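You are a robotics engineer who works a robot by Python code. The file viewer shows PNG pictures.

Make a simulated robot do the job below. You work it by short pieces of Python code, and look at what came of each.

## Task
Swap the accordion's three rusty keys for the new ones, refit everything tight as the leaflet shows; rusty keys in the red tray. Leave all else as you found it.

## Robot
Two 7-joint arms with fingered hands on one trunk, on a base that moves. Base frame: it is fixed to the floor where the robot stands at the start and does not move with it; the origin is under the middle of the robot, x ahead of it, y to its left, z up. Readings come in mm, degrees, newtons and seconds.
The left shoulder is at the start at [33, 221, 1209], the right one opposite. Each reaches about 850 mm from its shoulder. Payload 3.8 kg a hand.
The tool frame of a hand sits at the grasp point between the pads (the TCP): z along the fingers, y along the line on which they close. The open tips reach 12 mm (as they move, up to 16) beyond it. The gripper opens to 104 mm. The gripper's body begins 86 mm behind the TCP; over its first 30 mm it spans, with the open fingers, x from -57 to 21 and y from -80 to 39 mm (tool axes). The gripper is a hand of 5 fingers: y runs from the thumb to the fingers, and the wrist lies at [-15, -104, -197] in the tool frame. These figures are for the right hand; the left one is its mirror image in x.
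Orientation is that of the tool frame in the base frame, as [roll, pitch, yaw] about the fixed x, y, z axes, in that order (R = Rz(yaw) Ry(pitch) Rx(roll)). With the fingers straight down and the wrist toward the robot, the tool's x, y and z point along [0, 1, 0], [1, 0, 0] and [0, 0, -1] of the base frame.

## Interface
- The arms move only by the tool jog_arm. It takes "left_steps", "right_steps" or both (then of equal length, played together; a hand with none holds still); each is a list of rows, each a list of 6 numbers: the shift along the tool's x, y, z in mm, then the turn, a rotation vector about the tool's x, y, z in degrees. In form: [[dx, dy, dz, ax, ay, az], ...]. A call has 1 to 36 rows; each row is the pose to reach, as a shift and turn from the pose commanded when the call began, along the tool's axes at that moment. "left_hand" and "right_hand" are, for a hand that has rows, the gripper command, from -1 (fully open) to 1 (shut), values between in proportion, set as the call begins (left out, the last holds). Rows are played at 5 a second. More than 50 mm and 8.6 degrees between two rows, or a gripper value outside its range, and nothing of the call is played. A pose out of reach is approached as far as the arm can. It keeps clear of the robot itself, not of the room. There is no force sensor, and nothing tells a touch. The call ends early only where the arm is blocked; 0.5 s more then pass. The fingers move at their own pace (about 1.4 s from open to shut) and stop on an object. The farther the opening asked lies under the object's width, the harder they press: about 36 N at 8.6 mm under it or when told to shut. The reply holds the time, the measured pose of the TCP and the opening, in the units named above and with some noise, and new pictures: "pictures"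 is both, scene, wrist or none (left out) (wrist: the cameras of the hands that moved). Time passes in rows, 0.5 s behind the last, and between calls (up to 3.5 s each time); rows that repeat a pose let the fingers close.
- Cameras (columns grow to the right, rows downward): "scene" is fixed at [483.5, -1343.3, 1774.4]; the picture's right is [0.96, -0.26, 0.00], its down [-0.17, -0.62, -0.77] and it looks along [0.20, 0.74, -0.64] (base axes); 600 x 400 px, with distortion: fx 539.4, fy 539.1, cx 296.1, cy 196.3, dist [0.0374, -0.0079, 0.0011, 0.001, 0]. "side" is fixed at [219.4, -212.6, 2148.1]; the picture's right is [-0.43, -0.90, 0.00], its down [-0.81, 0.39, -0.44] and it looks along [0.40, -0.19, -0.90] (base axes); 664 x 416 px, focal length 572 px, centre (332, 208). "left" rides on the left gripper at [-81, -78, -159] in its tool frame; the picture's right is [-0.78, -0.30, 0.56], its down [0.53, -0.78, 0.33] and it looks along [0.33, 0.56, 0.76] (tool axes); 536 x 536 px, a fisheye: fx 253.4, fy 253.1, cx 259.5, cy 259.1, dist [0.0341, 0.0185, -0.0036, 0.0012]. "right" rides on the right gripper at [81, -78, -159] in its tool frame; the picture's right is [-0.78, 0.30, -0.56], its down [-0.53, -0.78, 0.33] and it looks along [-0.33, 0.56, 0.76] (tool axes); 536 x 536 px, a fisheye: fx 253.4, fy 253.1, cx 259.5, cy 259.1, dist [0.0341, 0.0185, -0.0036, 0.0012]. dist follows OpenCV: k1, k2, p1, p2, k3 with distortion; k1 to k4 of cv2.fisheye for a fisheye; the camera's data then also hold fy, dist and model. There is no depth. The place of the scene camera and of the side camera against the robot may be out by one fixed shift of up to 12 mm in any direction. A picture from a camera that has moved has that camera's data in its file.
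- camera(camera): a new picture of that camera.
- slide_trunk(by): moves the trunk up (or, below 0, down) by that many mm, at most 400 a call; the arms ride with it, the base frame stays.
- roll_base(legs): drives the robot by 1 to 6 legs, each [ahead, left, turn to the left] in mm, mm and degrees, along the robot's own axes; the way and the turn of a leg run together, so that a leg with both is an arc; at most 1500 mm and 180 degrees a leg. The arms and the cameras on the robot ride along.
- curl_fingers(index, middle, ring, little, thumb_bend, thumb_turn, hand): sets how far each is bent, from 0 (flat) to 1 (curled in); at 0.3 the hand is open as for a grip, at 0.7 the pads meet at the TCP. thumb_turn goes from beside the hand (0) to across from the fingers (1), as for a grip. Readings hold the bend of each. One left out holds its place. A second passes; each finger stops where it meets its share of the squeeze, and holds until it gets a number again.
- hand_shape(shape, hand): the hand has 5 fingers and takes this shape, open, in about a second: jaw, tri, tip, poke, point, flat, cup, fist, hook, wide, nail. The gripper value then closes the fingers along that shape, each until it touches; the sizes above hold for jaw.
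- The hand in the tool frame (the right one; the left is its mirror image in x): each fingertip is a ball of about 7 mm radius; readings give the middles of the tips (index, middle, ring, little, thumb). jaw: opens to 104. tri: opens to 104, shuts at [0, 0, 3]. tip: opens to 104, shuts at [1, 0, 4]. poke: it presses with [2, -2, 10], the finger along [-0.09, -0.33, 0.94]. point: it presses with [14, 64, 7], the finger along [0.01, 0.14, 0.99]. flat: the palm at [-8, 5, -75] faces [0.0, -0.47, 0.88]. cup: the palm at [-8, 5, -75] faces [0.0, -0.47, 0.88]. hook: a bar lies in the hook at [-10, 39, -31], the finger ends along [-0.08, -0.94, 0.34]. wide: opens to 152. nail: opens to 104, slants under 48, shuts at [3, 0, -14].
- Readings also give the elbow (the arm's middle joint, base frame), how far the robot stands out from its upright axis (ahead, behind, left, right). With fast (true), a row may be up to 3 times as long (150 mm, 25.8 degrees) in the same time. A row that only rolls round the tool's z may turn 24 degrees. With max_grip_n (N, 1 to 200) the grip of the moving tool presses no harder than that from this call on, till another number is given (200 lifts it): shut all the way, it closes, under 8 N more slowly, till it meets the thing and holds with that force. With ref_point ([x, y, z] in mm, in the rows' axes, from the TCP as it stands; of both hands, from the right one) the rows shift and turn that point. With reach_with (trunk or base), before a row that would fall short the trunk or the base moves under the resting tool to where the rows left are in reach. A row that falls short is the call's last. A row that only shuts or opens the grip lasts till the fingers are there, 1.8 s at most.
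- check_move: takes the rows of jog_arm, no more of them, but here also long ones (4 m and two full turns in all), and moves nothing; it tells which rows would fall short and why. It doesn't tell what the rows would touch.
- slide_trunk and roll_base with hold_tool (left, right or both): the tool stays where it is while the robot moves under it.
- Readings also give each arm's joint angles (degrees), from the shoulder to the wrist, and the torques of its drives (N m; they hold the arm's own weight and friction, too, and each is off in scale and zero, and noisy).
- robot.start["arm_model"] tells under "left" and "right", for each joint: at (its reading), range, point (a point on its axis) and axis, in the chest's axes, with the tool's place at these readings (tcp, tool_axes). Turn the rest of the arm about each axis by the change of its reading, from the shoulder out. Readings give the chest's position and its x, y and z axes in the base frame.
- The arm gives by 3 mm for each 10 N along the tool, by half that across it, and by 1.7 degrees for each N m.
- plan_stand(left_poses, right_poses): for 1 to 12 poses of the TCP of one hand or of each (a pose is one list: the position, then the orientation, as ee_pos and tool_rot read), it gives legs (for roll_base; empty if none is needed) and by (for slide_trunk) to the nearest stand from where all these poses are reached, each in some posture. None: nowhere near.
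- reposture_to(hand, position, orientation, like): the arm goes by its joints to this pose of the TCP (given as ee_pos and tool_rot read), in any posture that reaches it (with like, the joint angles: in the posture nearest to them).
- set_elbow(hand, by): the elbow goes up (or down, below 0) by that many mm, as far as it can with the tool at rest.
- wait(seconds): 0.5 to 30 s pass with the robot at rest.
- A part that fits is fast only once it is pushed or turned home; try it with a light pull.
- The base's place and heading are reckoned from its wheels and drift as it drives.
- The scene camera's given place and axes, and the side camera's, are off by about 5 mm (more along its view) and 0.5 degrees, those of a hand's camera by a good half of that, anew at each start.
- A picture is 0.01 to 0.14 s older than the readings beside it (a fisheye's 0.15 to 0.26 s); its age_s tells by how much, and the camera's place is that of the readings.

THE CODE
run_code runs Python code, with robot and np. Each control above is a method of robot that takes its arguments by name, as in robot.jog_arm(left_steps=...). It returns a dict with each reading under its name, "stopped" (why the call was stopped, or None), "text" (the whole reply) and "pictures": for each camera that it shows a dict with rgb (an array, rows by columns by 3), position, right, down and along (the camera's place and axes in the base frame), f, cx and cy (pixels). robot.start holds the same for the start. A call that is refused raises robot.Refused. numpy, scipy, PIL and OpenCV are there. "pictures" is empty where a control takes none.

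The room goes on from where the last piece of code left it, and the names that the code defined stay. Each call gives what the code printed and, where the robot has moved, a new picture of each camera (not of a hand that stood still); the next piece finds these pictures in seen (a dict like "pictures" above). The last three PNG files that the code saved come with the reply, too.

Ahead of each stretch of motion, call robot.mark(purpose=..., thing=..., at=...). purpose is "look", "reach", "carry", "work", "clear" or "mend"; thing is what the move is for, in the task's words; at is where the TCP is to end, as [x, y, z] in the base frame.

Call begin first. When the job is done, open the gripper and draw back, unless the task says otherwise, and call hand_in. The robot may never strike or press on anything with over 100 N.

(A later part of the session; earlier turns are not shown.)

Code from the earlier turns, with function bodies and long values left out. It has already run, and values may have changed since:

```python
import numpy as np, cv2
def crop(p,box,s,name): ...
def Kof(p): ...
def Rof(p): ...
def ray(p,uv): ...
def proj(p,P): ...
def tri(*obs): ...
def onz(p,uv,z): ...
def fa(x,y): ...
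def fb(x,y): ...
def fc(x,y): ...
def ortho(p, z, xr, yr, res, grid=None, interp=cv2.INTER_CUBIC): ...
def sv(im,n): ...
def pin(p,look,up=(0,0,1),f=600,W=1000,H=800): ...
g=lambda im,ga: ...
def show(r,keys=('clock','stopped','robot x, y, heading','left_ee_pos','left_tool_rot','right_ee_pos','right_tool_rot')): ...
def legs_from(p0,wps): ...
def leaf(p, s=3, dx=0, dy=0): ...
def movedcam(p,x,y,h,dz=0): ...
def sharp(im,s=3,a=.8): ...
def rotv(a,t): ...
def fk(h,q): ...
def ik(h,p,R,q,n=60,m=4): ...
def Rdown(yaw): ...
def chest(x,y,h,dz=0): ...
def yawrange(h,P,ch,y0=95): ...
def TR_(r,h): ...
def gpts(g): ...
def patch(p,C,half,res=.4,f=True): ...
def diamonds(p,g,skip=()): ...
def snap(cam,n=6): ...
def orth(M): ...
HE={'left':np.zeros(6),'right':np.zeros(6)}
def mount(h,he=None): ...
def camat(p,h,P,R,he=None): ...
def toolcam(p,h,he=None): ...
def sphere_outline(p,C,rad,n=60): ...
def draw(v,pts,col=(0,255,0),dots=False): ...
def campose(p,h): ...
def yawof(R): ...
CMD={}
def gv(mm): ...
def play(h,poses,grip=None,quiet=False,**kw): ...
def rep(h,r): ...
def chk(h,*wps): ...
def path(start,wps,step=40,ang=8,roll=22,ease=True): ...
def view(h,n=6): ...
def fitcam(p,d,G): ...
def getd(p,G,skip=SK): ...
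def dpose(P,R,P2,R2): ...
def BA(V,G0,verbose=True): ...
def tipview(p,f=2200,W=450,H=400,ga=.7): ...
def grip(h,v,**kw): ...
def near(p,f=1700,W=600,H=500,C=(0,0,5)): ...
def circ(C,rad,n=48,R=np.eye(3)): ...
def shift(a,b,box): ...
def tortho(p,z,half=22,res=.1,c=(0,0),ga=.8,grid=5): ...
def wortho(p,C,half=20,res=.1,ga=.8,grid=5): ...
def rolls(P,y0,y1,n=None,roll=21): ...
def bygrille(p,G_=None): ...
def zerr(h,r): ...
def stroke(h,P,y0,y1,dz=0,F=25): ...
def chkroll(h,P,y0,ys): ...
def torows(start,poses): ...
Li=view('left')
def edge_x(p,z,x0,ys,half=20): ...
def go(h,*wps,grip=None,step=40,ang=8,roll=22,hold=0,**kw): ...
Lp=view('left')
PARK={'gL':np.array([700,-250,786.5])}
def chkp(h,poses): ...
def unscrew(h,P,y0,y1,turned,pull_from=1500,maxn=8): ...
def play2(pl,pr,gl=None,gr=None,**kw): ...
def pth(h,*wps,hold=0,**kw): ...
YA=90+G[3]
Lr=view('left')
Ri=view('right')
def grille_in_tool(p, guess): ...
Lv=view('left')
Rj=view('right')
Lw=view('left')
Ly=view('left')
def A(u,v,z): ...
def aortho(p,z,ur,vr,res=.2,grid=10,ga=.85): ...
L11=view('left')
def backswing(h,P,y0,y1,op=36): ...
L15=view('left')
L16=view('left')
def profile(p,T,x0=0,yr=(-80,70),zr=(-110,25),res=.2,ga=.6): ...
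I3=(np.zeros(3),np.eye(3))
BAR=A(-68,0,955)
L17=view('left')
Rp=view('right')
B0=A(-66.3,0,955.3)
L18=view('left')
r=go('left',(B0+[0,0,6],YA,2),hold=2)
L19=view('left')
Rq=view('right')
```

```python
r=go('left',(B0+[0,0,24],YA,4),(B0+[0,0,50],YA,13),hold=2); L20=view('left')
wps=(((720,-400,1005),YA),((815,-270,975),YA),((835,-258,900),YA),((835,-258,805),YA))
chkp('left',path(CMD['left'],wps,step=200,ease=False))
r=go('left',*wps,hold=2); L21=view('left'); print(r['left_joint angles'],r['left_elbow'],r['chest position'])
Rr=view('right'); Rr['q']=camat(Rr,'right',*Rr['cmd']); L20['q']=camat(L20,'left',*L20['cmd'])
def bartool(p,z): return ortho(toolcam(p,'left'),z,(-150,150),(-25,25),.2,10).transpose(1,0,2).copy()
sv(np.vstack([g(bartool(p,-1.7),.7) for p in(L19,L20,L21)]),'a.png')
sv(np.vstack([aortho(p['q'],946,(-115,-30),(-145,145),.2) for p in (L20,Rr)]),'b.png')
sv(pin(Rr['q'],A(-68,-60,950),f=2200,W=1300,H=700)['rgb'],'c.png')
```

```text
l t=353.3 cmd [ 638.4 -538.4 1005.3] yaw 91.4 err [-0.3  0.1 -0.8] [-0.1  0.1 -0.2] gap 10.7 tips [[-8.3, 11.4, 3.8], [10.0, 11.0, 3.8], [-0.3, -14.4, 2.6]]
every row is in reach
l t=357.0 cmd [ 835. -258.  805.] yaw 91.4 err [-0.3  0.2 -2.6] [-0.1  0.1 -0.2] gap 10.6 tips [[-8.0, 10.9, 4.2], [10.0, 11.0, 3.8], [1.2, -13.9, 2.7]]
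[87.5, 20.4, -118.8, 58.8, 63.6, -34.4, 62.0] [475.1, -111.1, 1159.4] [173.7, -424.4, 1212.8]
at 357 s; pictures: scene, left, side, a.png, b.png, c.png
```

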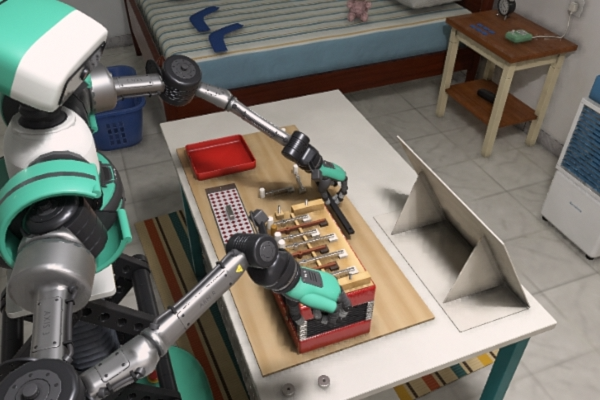

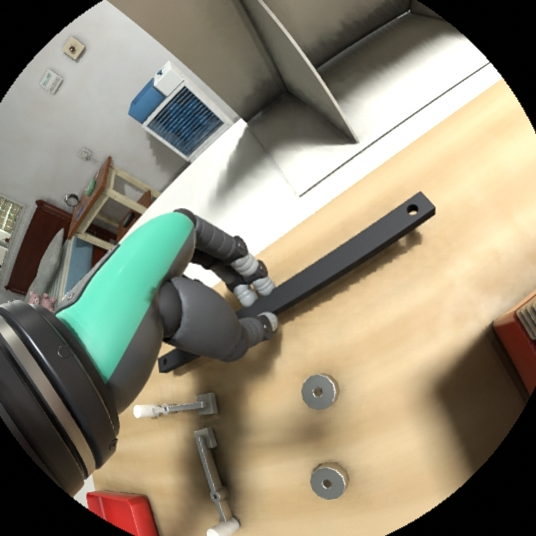

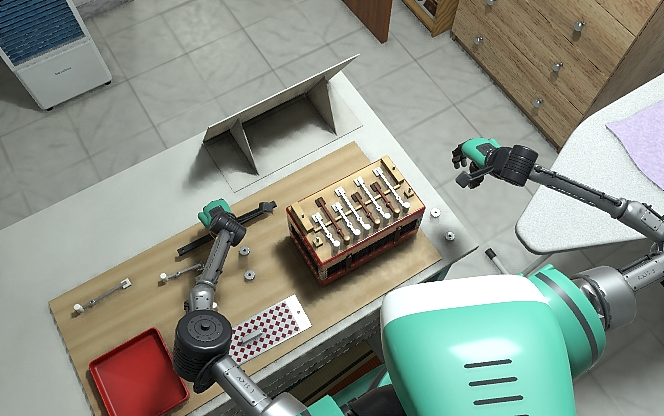

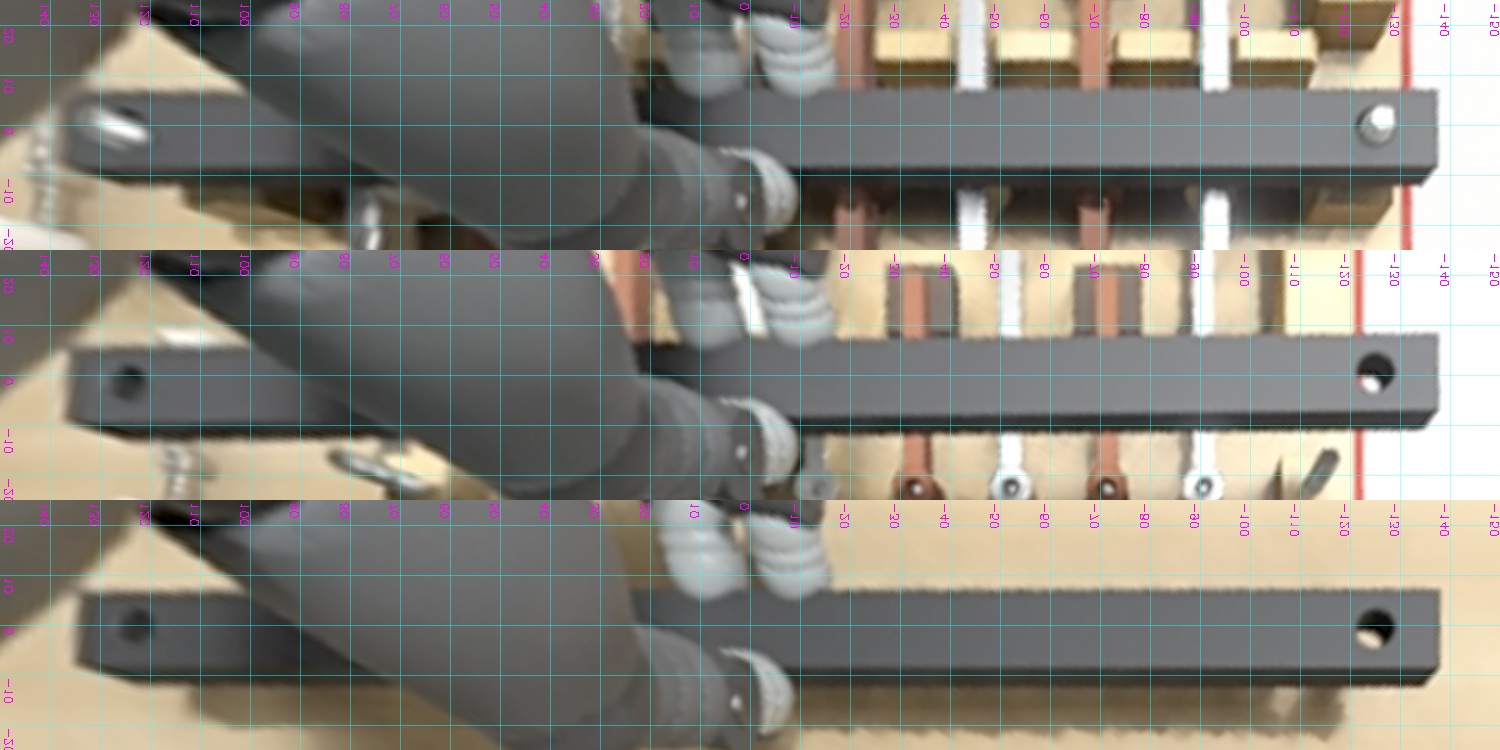

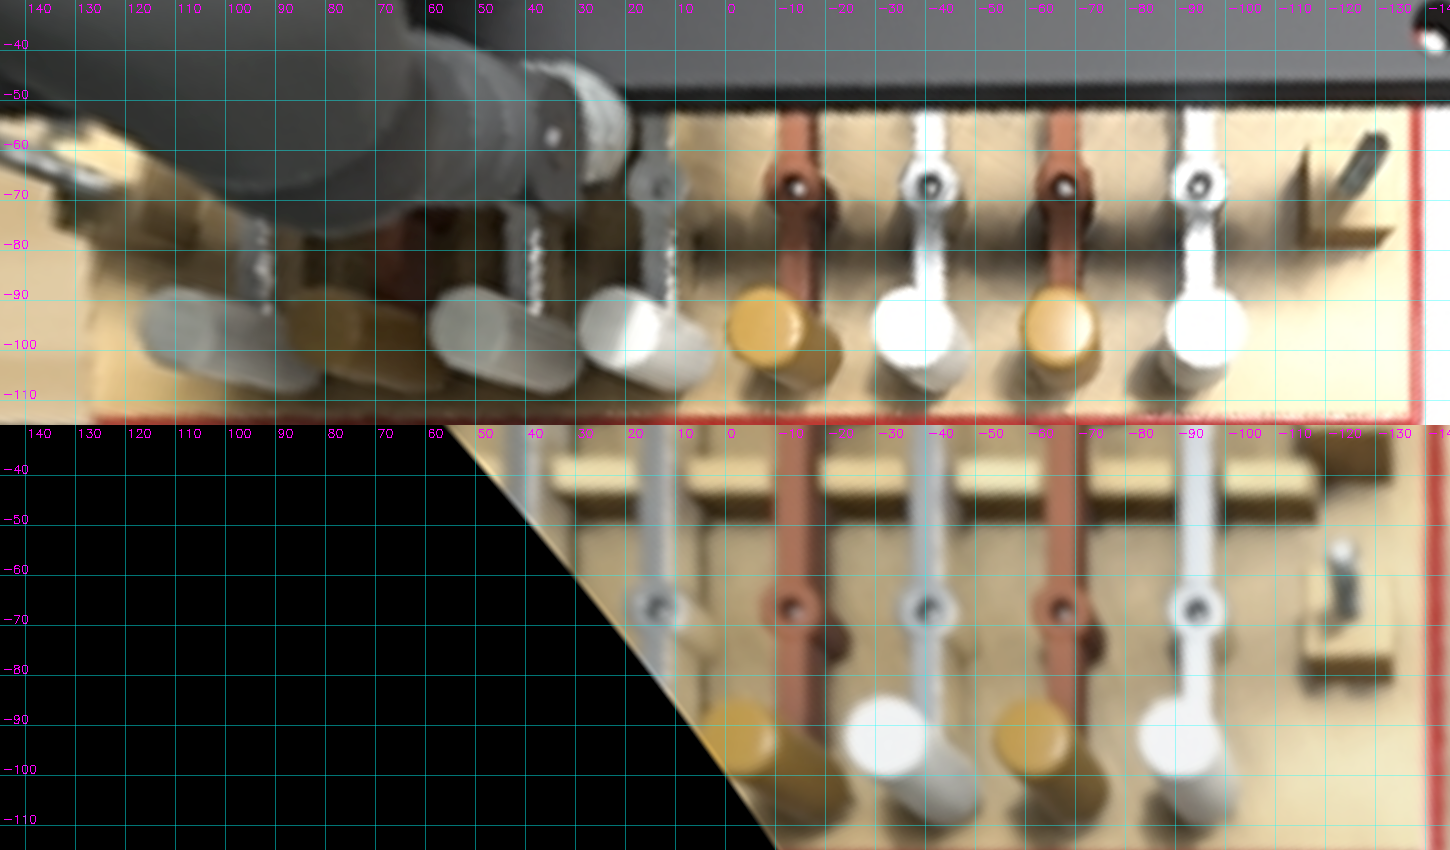

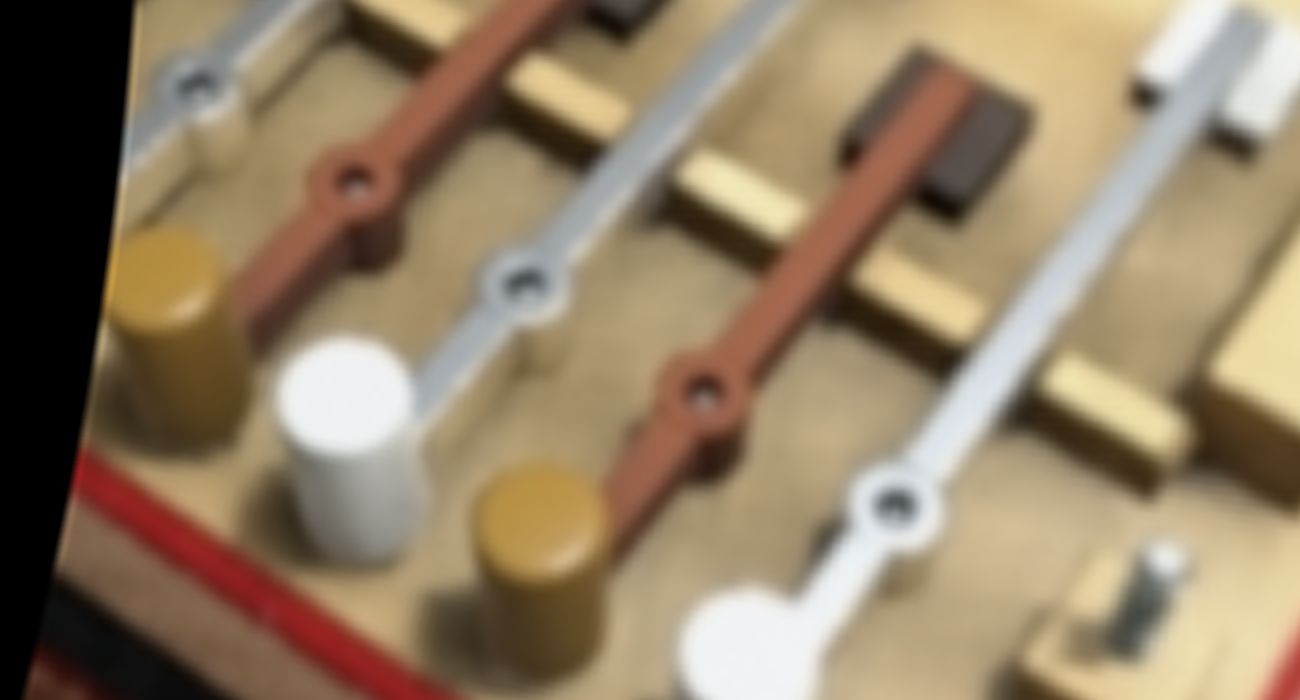

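```python
r=go('left',((835,-258,790),YA,15),((835,-258,781.5),YA,3),hold=1); print(zerr('left',r)); L22=view('left')
robot.mark(purpose='clear',thing='bar',at=[835,-258,815])
r=grip('left',gv(32)); L23=view('left'); print(zerr('left',r))
PARK['bar']=np.array([835,-258,781.5])
sv(np.vstack([g(bartool(p,-1.7),.7) for p in(L21,L22,L23)]),'a.png')
for p in(L15,L21,L23,Ly,Lp): p['q']=camat(p,'left',*p['cmd'])
sv(np.vstack([np.hstack([ortho(p['q'],z,(640,860),(-170,200),.5,20) for p in pp]) for z,pp in((787,(L15,L23)),(787,(Ly,L16)))]),'b.png')
v=pin(L15['q'],(745,-110,785),f=1300,W=1300,H=700); sv(v['rgb'],'c.png')
```

```text
l t=358.1 cmd [ 835.  -258.   781.5] yaw 91.4 err [-0.1  0.7 -1.2] [-0.1  0.2 -0.2] gap 10.6 tips [[-8.0, 10.9, 4.2], [10.0, 11.0, 3.8], [1.2, -13.9, 2.7]]
[-0.21  0.27 -0.61]
l t=359.8 cmd [ 835.  -258.   781.5] yaw 91.4 err [-0.1  0.3 -0.9] [-0.1  0.1 -0.2] gap 30.8 tips [[-9.5, 23.1, 3.6], [8.8, 23.1, 4.3], [0.6, -24.0, 3.1]]
[-0.15  0.27 -0.28]
at 360 s; pictures: scene, left, side, a.png, b.png, c.png
```

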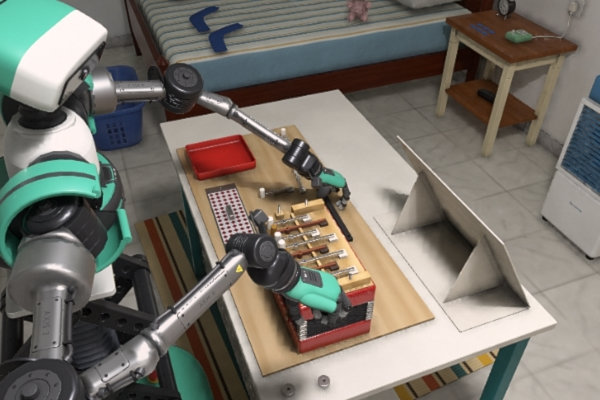

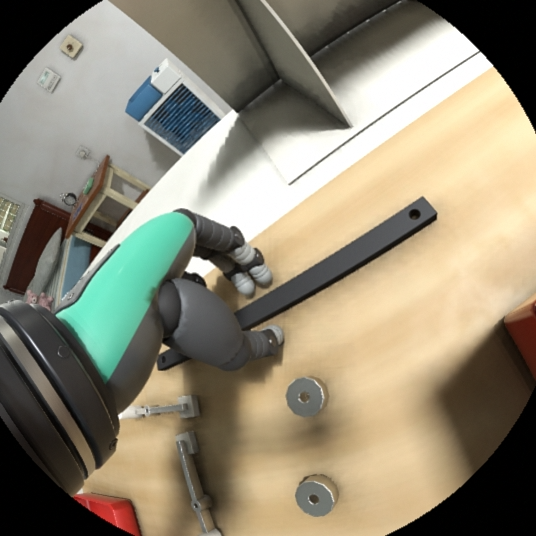

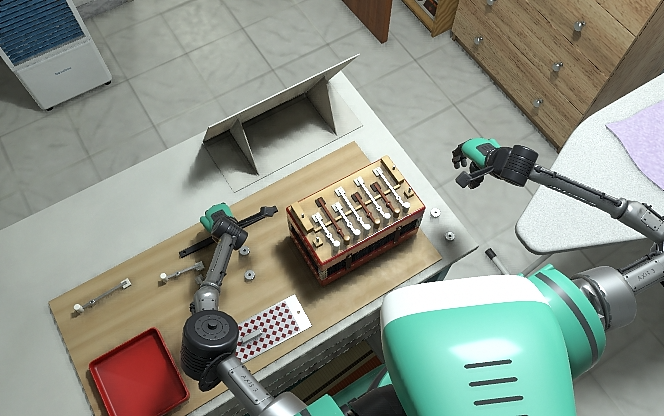

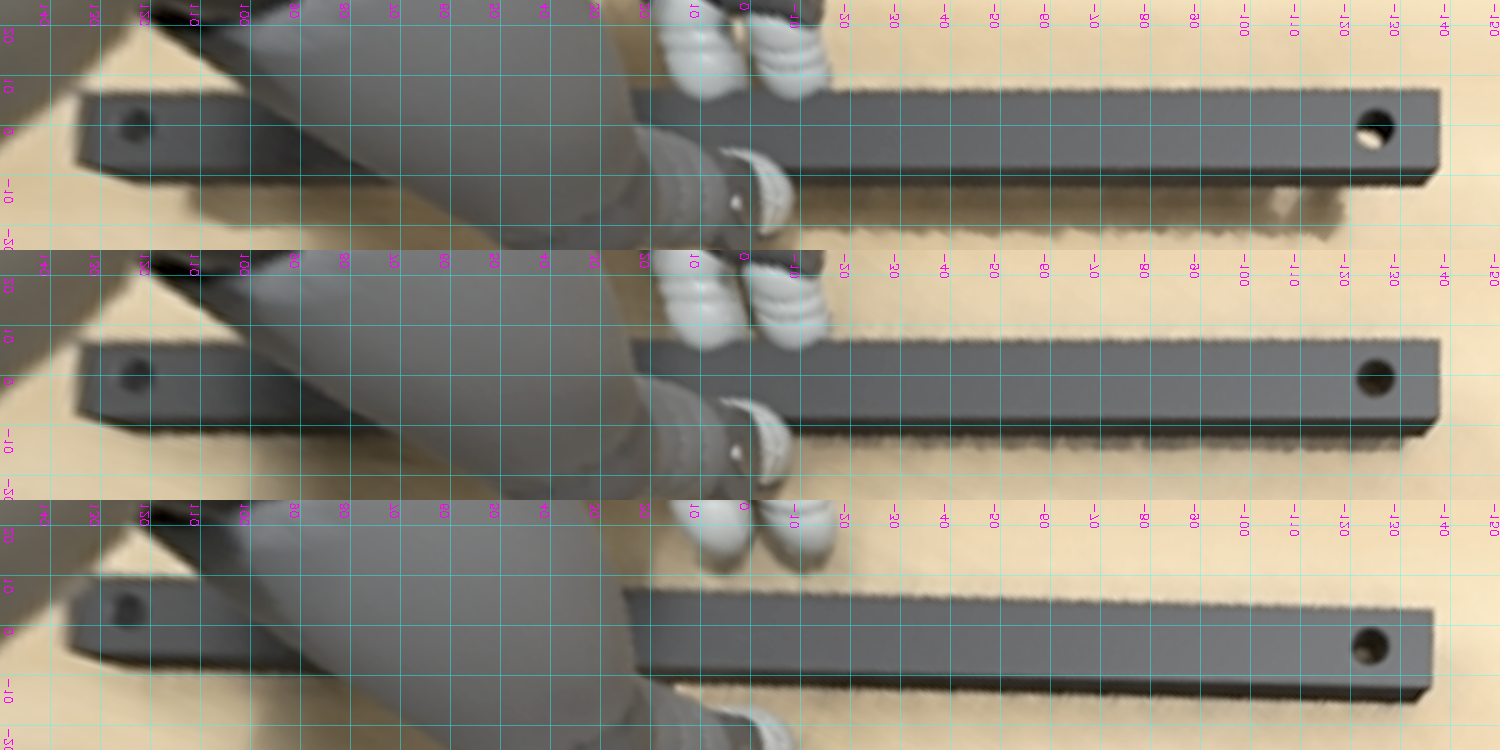

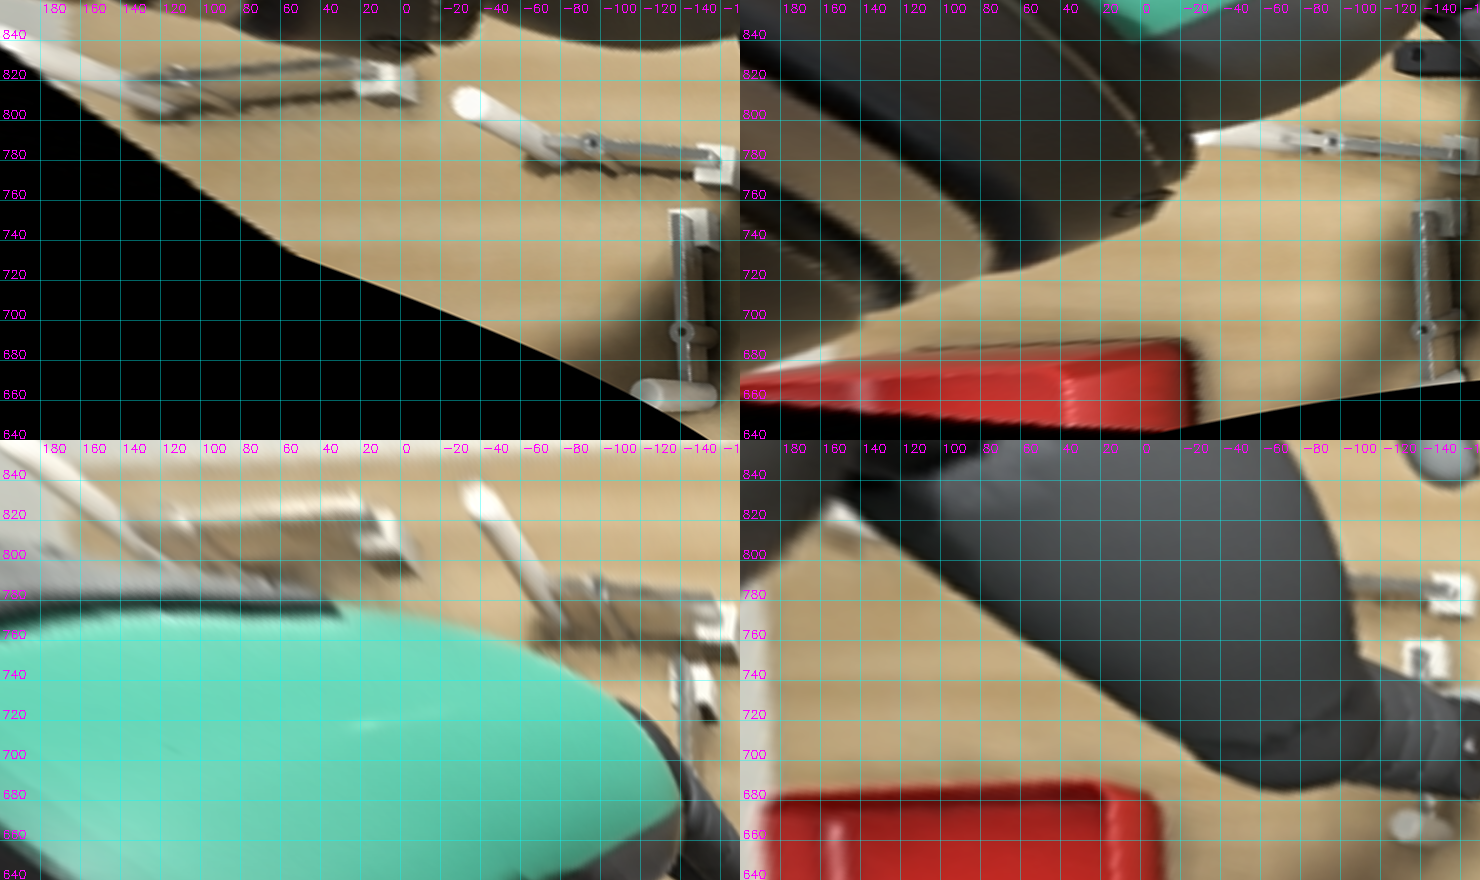

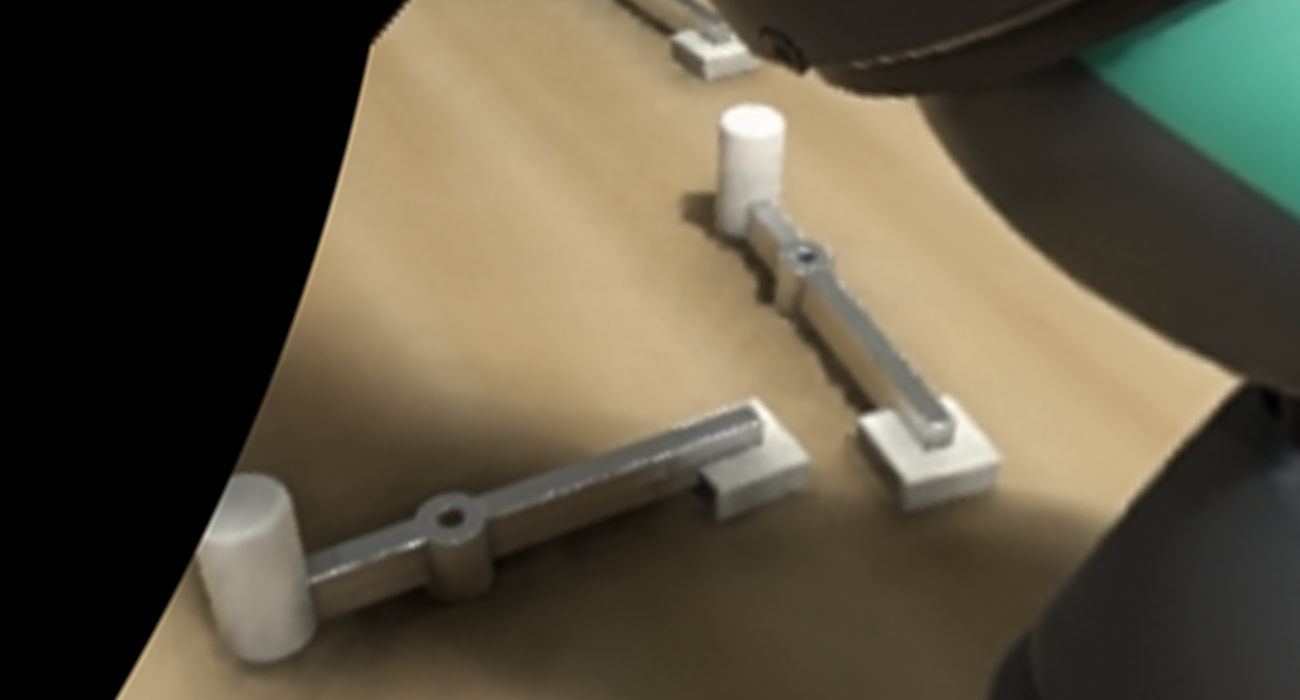

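```python
KV={i+1:(3.5-i)*26.92 for i in range(8)}
K7=A(-101,KV[7],957)
RW=np.array([725,-765,935.])
chkp('right',pth('right',((660,-790,1000),130),(RW,180),step=200,ang=40,ease=False))
robot.mark(purpose='reach',thing='rusty key 7',at=K7.tolist())
r=play2(pth('left',((835,-258,815),YA,17),((815,-265,960),YA),((700,-400,1020),YA),((625,-540,1015),YA),(K7+[0,0,30],YA,25),hold=2),pth('right',((660,-790,1000),130),(RW,180),hold=2),gl=gv(25))
L24=view('left'); Rs=view('right'); print(r['right_elbow'],r['left_elbow'])
for p in(L24,Rs): p['q']=camat(p,p['h'],*p['cmd'])
sv(np.hstack([tortho(L24,23,half=22),tortho(L24,40.5,half=66,res=.3,c=(0,40))]),'a.png')
sv(pin(Rs['q'],A(-60,-60,950),f=2200,W=1300,H=700)['rgb'],'b.png')
```

```text
every row is in reach
l t=364.2 cmd [ 605.3 -606.6  987. ] yaw 91.4 err [-0.2 -0.4 -0.6] [-0.1  0.2 -0.2] gap 23.6 tips [[-7.7, 20.0, 3.5], [9.8, 19.8, 4.4], [0.1, -20.4, 2.5]]
r t=364.2 cmd [ 725. -765.  935.] yaw 180.0 err [ 0.3 -0.1 -0.8] [-0.   0.1  0.1] gap 42.1 tips [[8.6, 28.6, 3.2], [-8.5, 27.2, 2.0], [0.4, -27.6, 3.0]]
[420.5, -863.4, 1203.9] [486.4, -268.1, 1236.3]
at 364 s; pictures: scene, right, left, side, a.png, b.png
```

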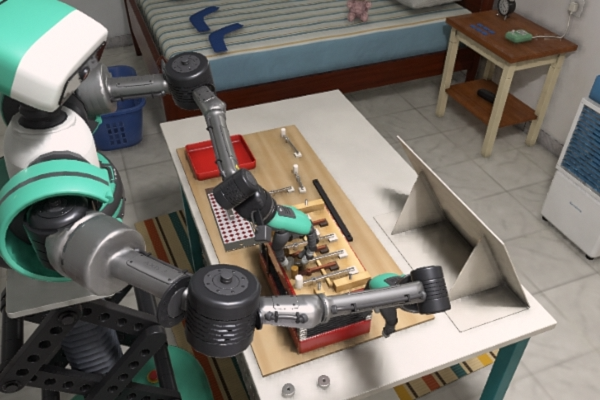

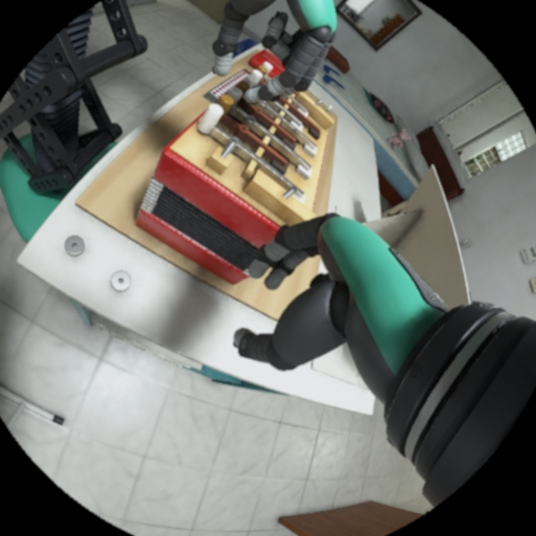

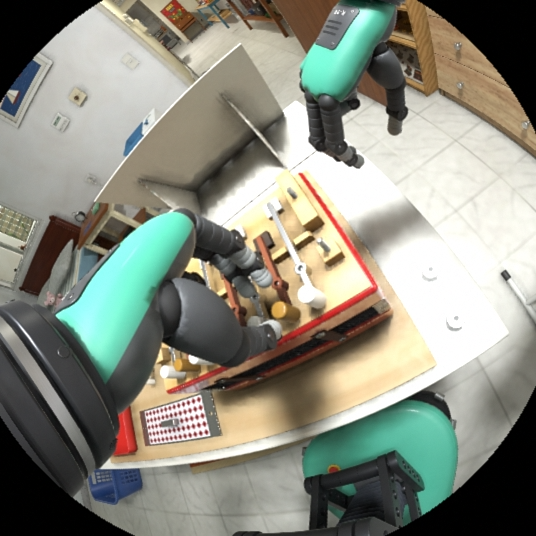

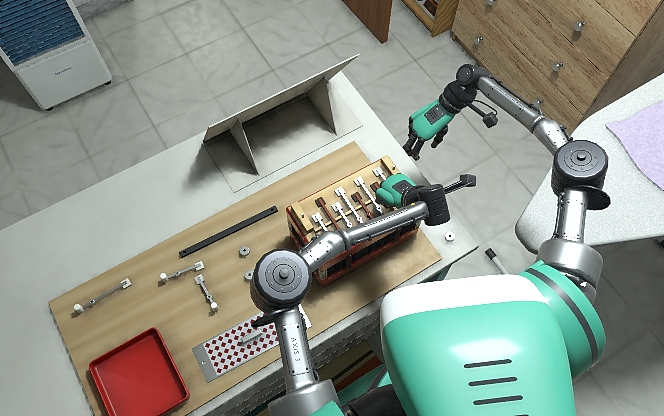

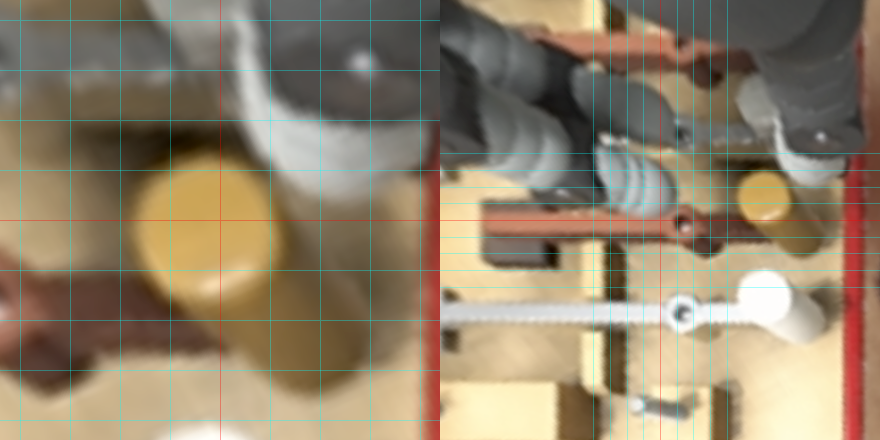

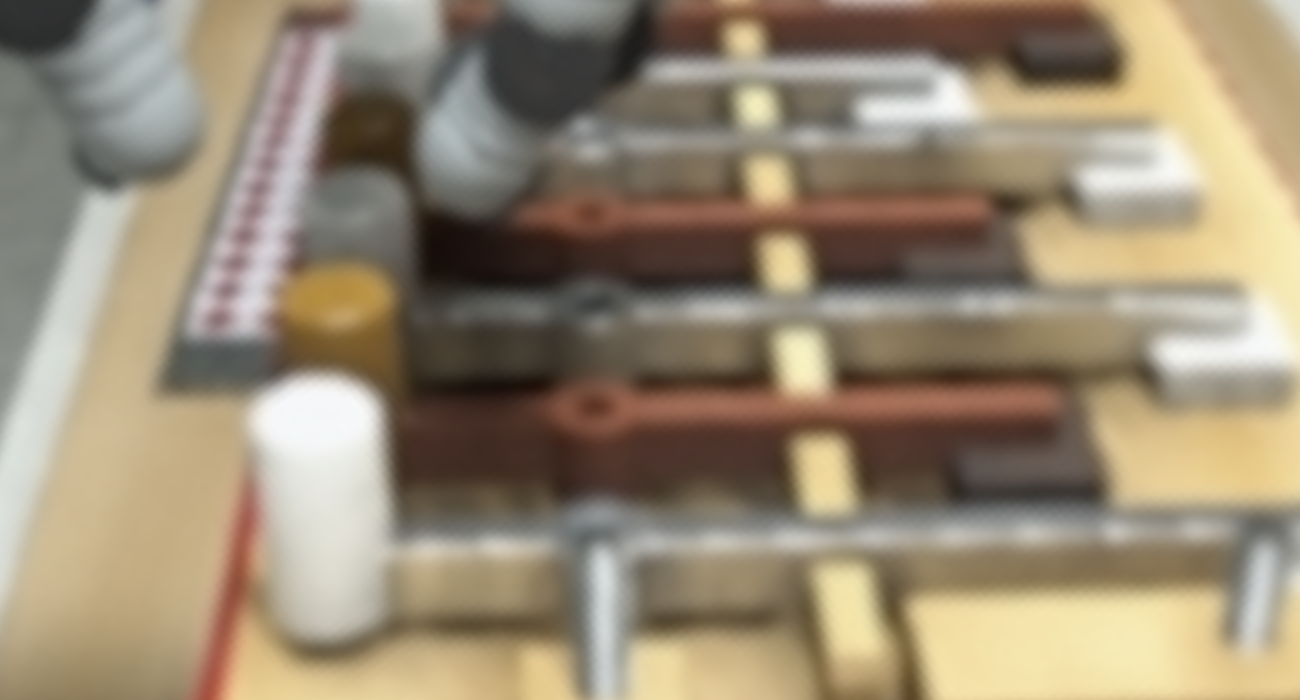

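```python
K7=A(-101,KV[7]-.6,957)
r=go('left',(K7+[0,0,12],YA,18),(K7,YA,6),hold=1); L25=view('left')
r=grip('left',1,max_grip_n=20); L26=view('left'); Rt=view('right'); print(zerr('left',r))
robot.mark(purpose='work',thing='rusty key 7',at=(K7+[0,0,25]).tolist())
r=go('left',(K7+[0,0,5],YA,2),hold=2); print(zerr('left',r)); L27=view('left'); Ru=view('right')
def side(p,C,f=2200,W=1100,H=450): return pin(camat(p,p['h'],*p['cmd']),C,f=f,W=W,H=H)['rgb']
def keytool(p,z=10.5): return g(ortho(toolcam(p,'left'),z,(-22,22),(-20,140),.15,10)[:,::-1].copy(),.75)
sv(np.vstack([side(p,A(-55,KV[7],950)) for p in(Rt,Ru)]),'a.png')
sv(np.vstack([keytool(p) for p in(L25,L26,L27)]),'b.png')
```

```text
l t=365.6 cmd [ 605.3 -607.2  957. ] yaw 91.4 err [-0.1  0.3 -0.2] [-0.1  0.1 -0.2] gap 23.6 tips [[-7.7, 20.0, 3.5], [9.8, 19.8, 4.4], [0.1, -20.4, 2.5]]
l t=367.1 cmd [ 605.3 -607.2  957. ] yaw 91.4 err [-0.1  0.3 -0.7] [-0.1  0.1 -0.2] gap 4.7 tips [[-9.4, 7.3, 4.0], [8.2, 10.2, 4.4], [0.4, -10.6, 2.6]]
[-0.49 -0.11  0.02]
l t=368.3 cmd [ 605.3 -607.2  962. ] yaw 91.4 err [ 1.  -0.8  0.7] [-0.1  0.1 -0.2] gap 6.0 tips [[-9.4, 7.3, 4.0], [10.1, 10.2, 3.8], [-0.3, -10.3, 2.7]]
[ 0.86 -0.42  0.22]
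at 368 s; pictures: scene, left, side, a.png, b.png
```

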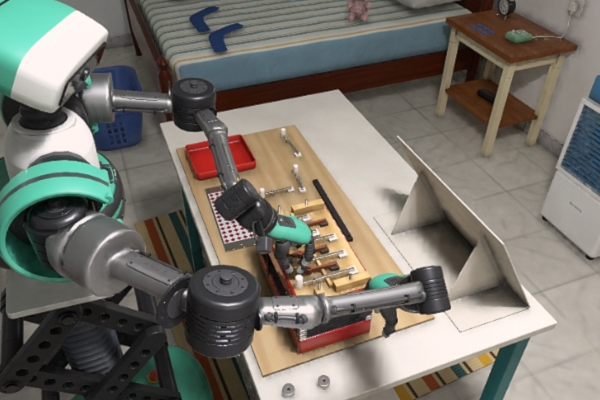

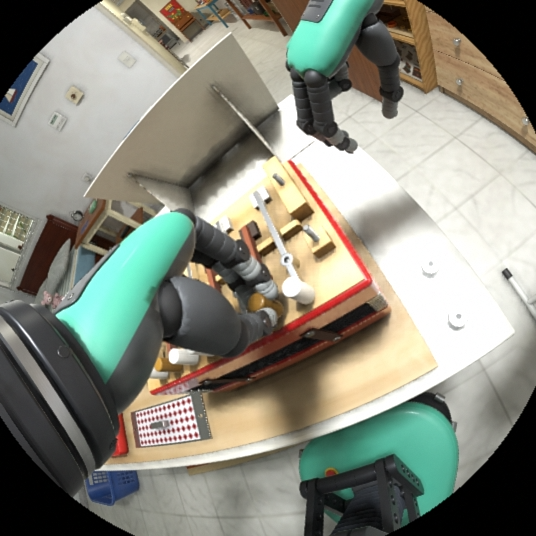

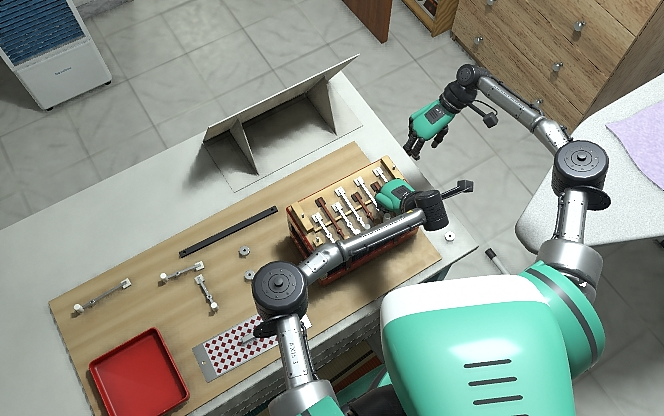

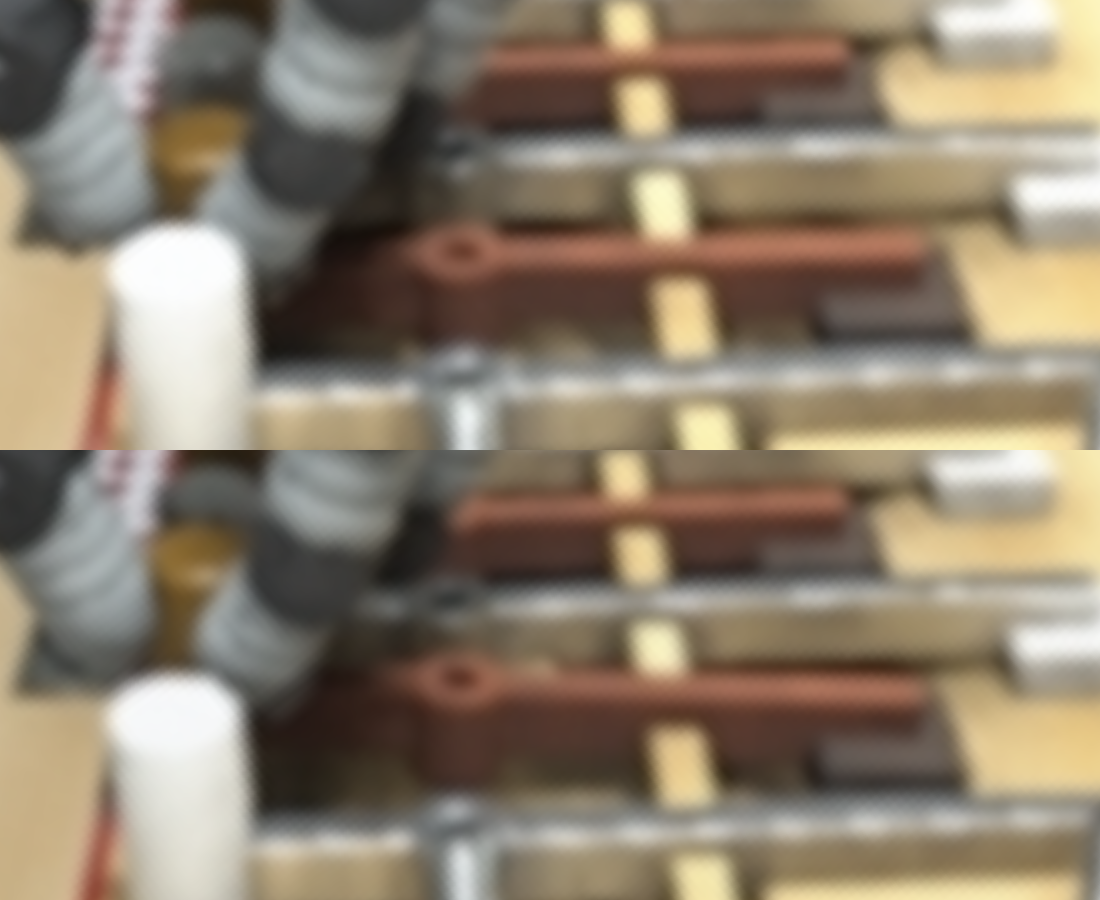

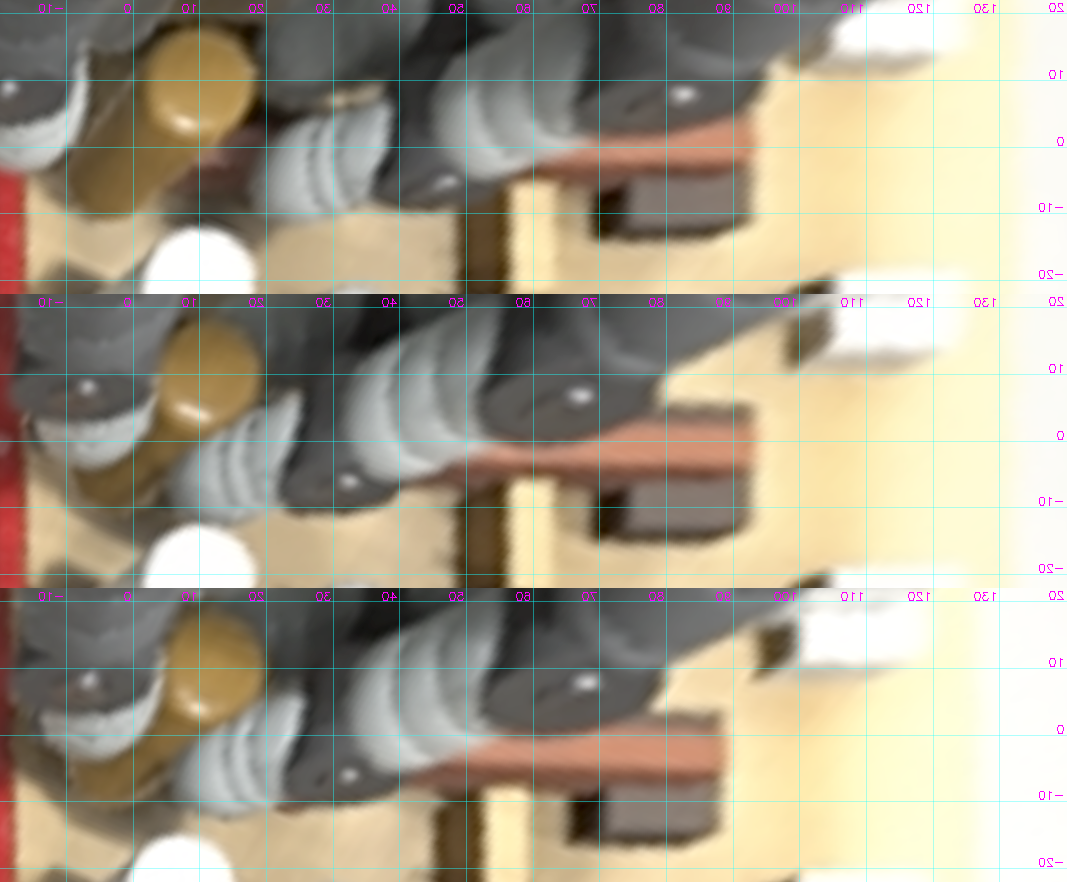

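```python
r=go('left',(K7+[0,0,12],YA,2.5),hold=2); print(zerr('left',r)); L28=view('left'); Rv=view('right')
sv(np.vstack([side(p,A(-55,KV[7],955)) for p in(Ru,Rv)]),'a.png')
sv(np.vstack([keytool(p) for p in(L27,L28)]),'b.png')
```

```text
l t=369.4 cmd [ 605.3 -607.2  969. ] yaw 91.4 err [ 0.6 -0.5  0.8] [-0.1  0.2 -0.2] gap 6.1 tips [[-9.4, 7.3, 4.0], [10.1, 10.2, 3.8], [-0.2, -9.3, 2.1]]
[ 0.18 -0.28 -0.17]
at 369 s; pictures: scene, left, side, a.png, b.png
```

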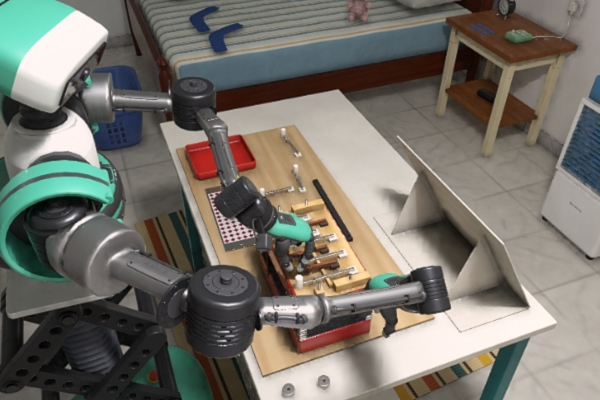

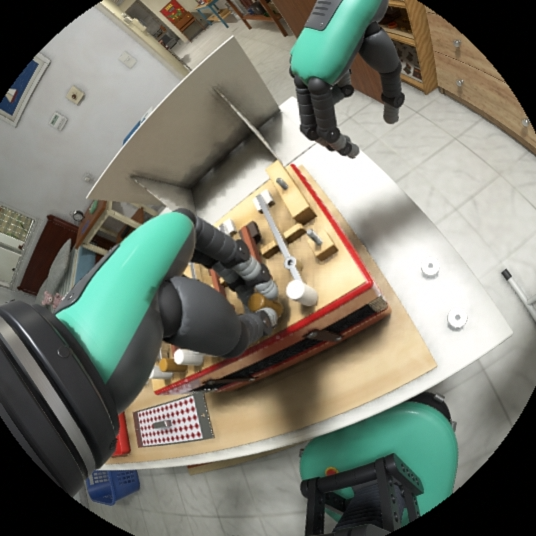

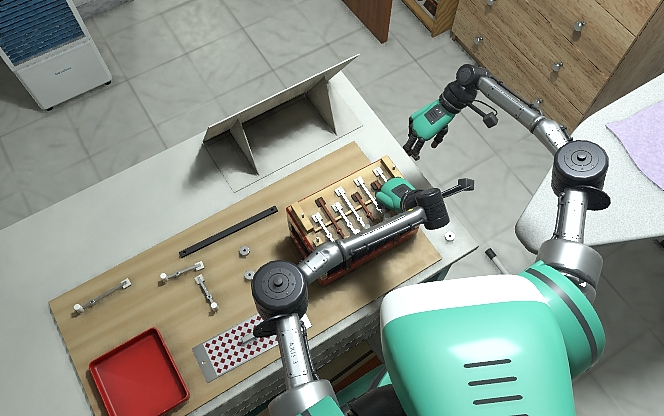

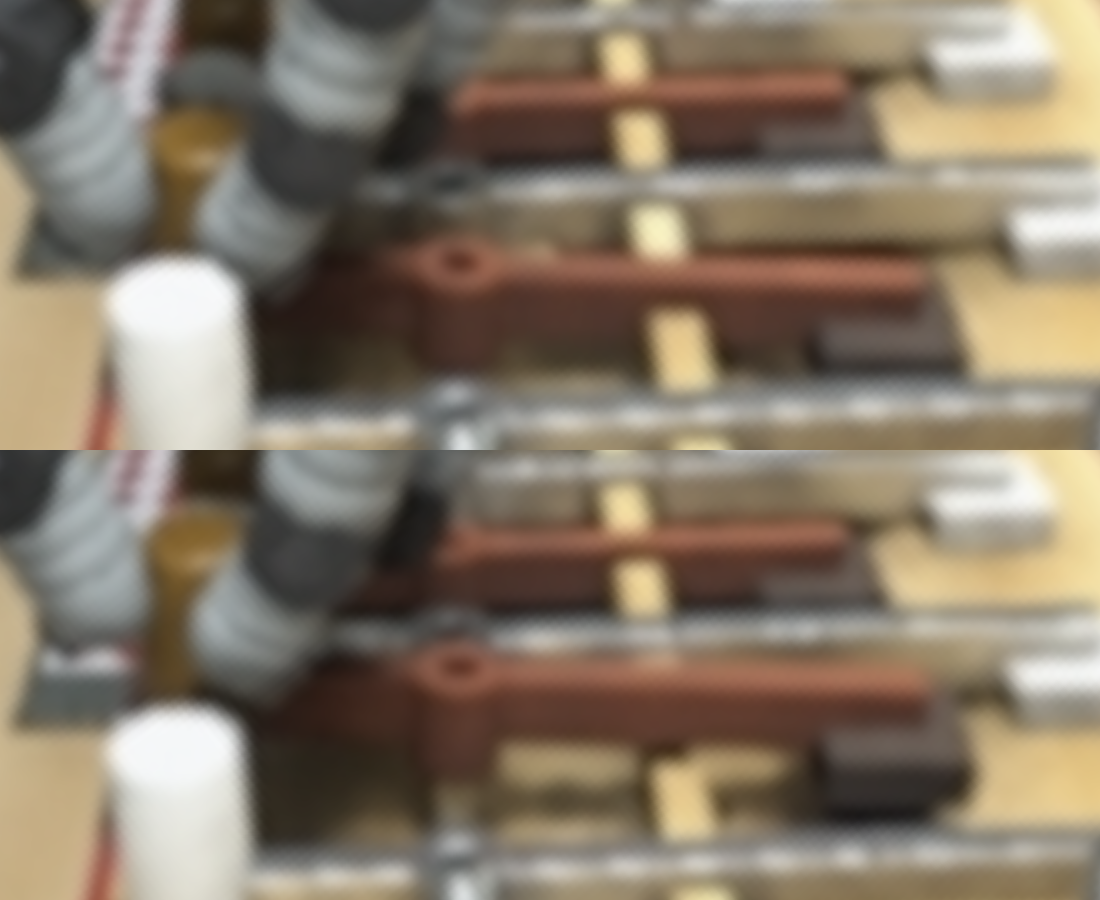

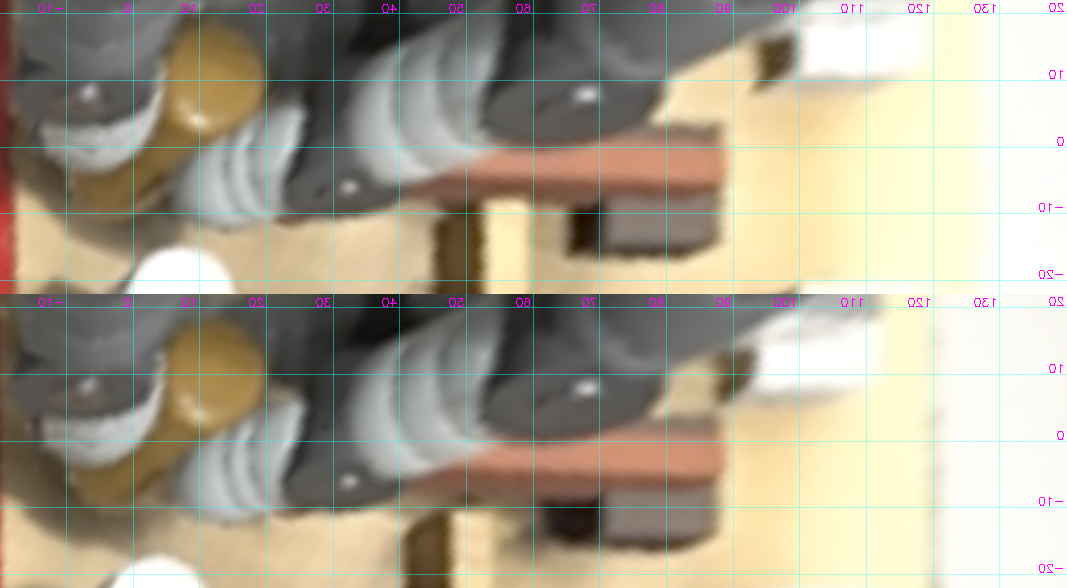

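```python
r=go('left',(K7+[0,0,20],YA,3),hold=2); L29=view('left'); Rw=view('right')
robot.mark(purpose='carry',thing='rusty key 7',at=[530,45,802])
wps=((K7+[0,0,58],YA,19),((590,-330,1020),YA),((545,-60,960),YA),((530,45,900),YA),((530,45,850),YA))
chkp('left',path(CMD['left'],wps,step=200,ease=False))
r=go('left',*wps,hold=2); L30=view('left'); Rx=view('right'); print(r['left_joint angles'],r['left_elbow'])
sv(np.vstack([side(p,A(-55,KV[7],950)) for p in(Rw,Rx)]),'a.png')
sv(np.vstack([keytool(p) for p in(L28,L29,L30)]),'b.png')
L30['q']=camat(L30,'left',*L30['cmd'])
sv(np.vstack([np.hstack([ortho(p['q'],z,(460,720),(-40,220),.6,20) for p in (L16,Li,L30)]) for z in(776,800)]),'c.png')
```

```text
l t=370.7 cmd [ 605.3 -607.2  977. ] yaw 91.4 err [-0.  -0.5 -0.5] [-0.1  0.1 -0.2] gap 5.9 tips [[-9.4, 7.3, 4.0], [10.1, 10.2, 3.8], [-0.1, -10.9, 2.8]]
every row is in reach
l t=376.0 cmd [530.  45. 850.] yaw 91.4 err [ 0.  -0.5 -0.6] [-0.1  0.2 -0.2] gap 5.0 tips [[-9.4, 7.8, 4.3], [10.4, 10.4, 4.4], [-0.4, -8.6, 2.6]]
[76.0, 103.8, -103.5, 116.2, 60.4, -24.9, 27.6] [147.0, 88.1, 1217.6]
at 376 s; pictures: scene, left, side, a.png, b.png, c.png
```

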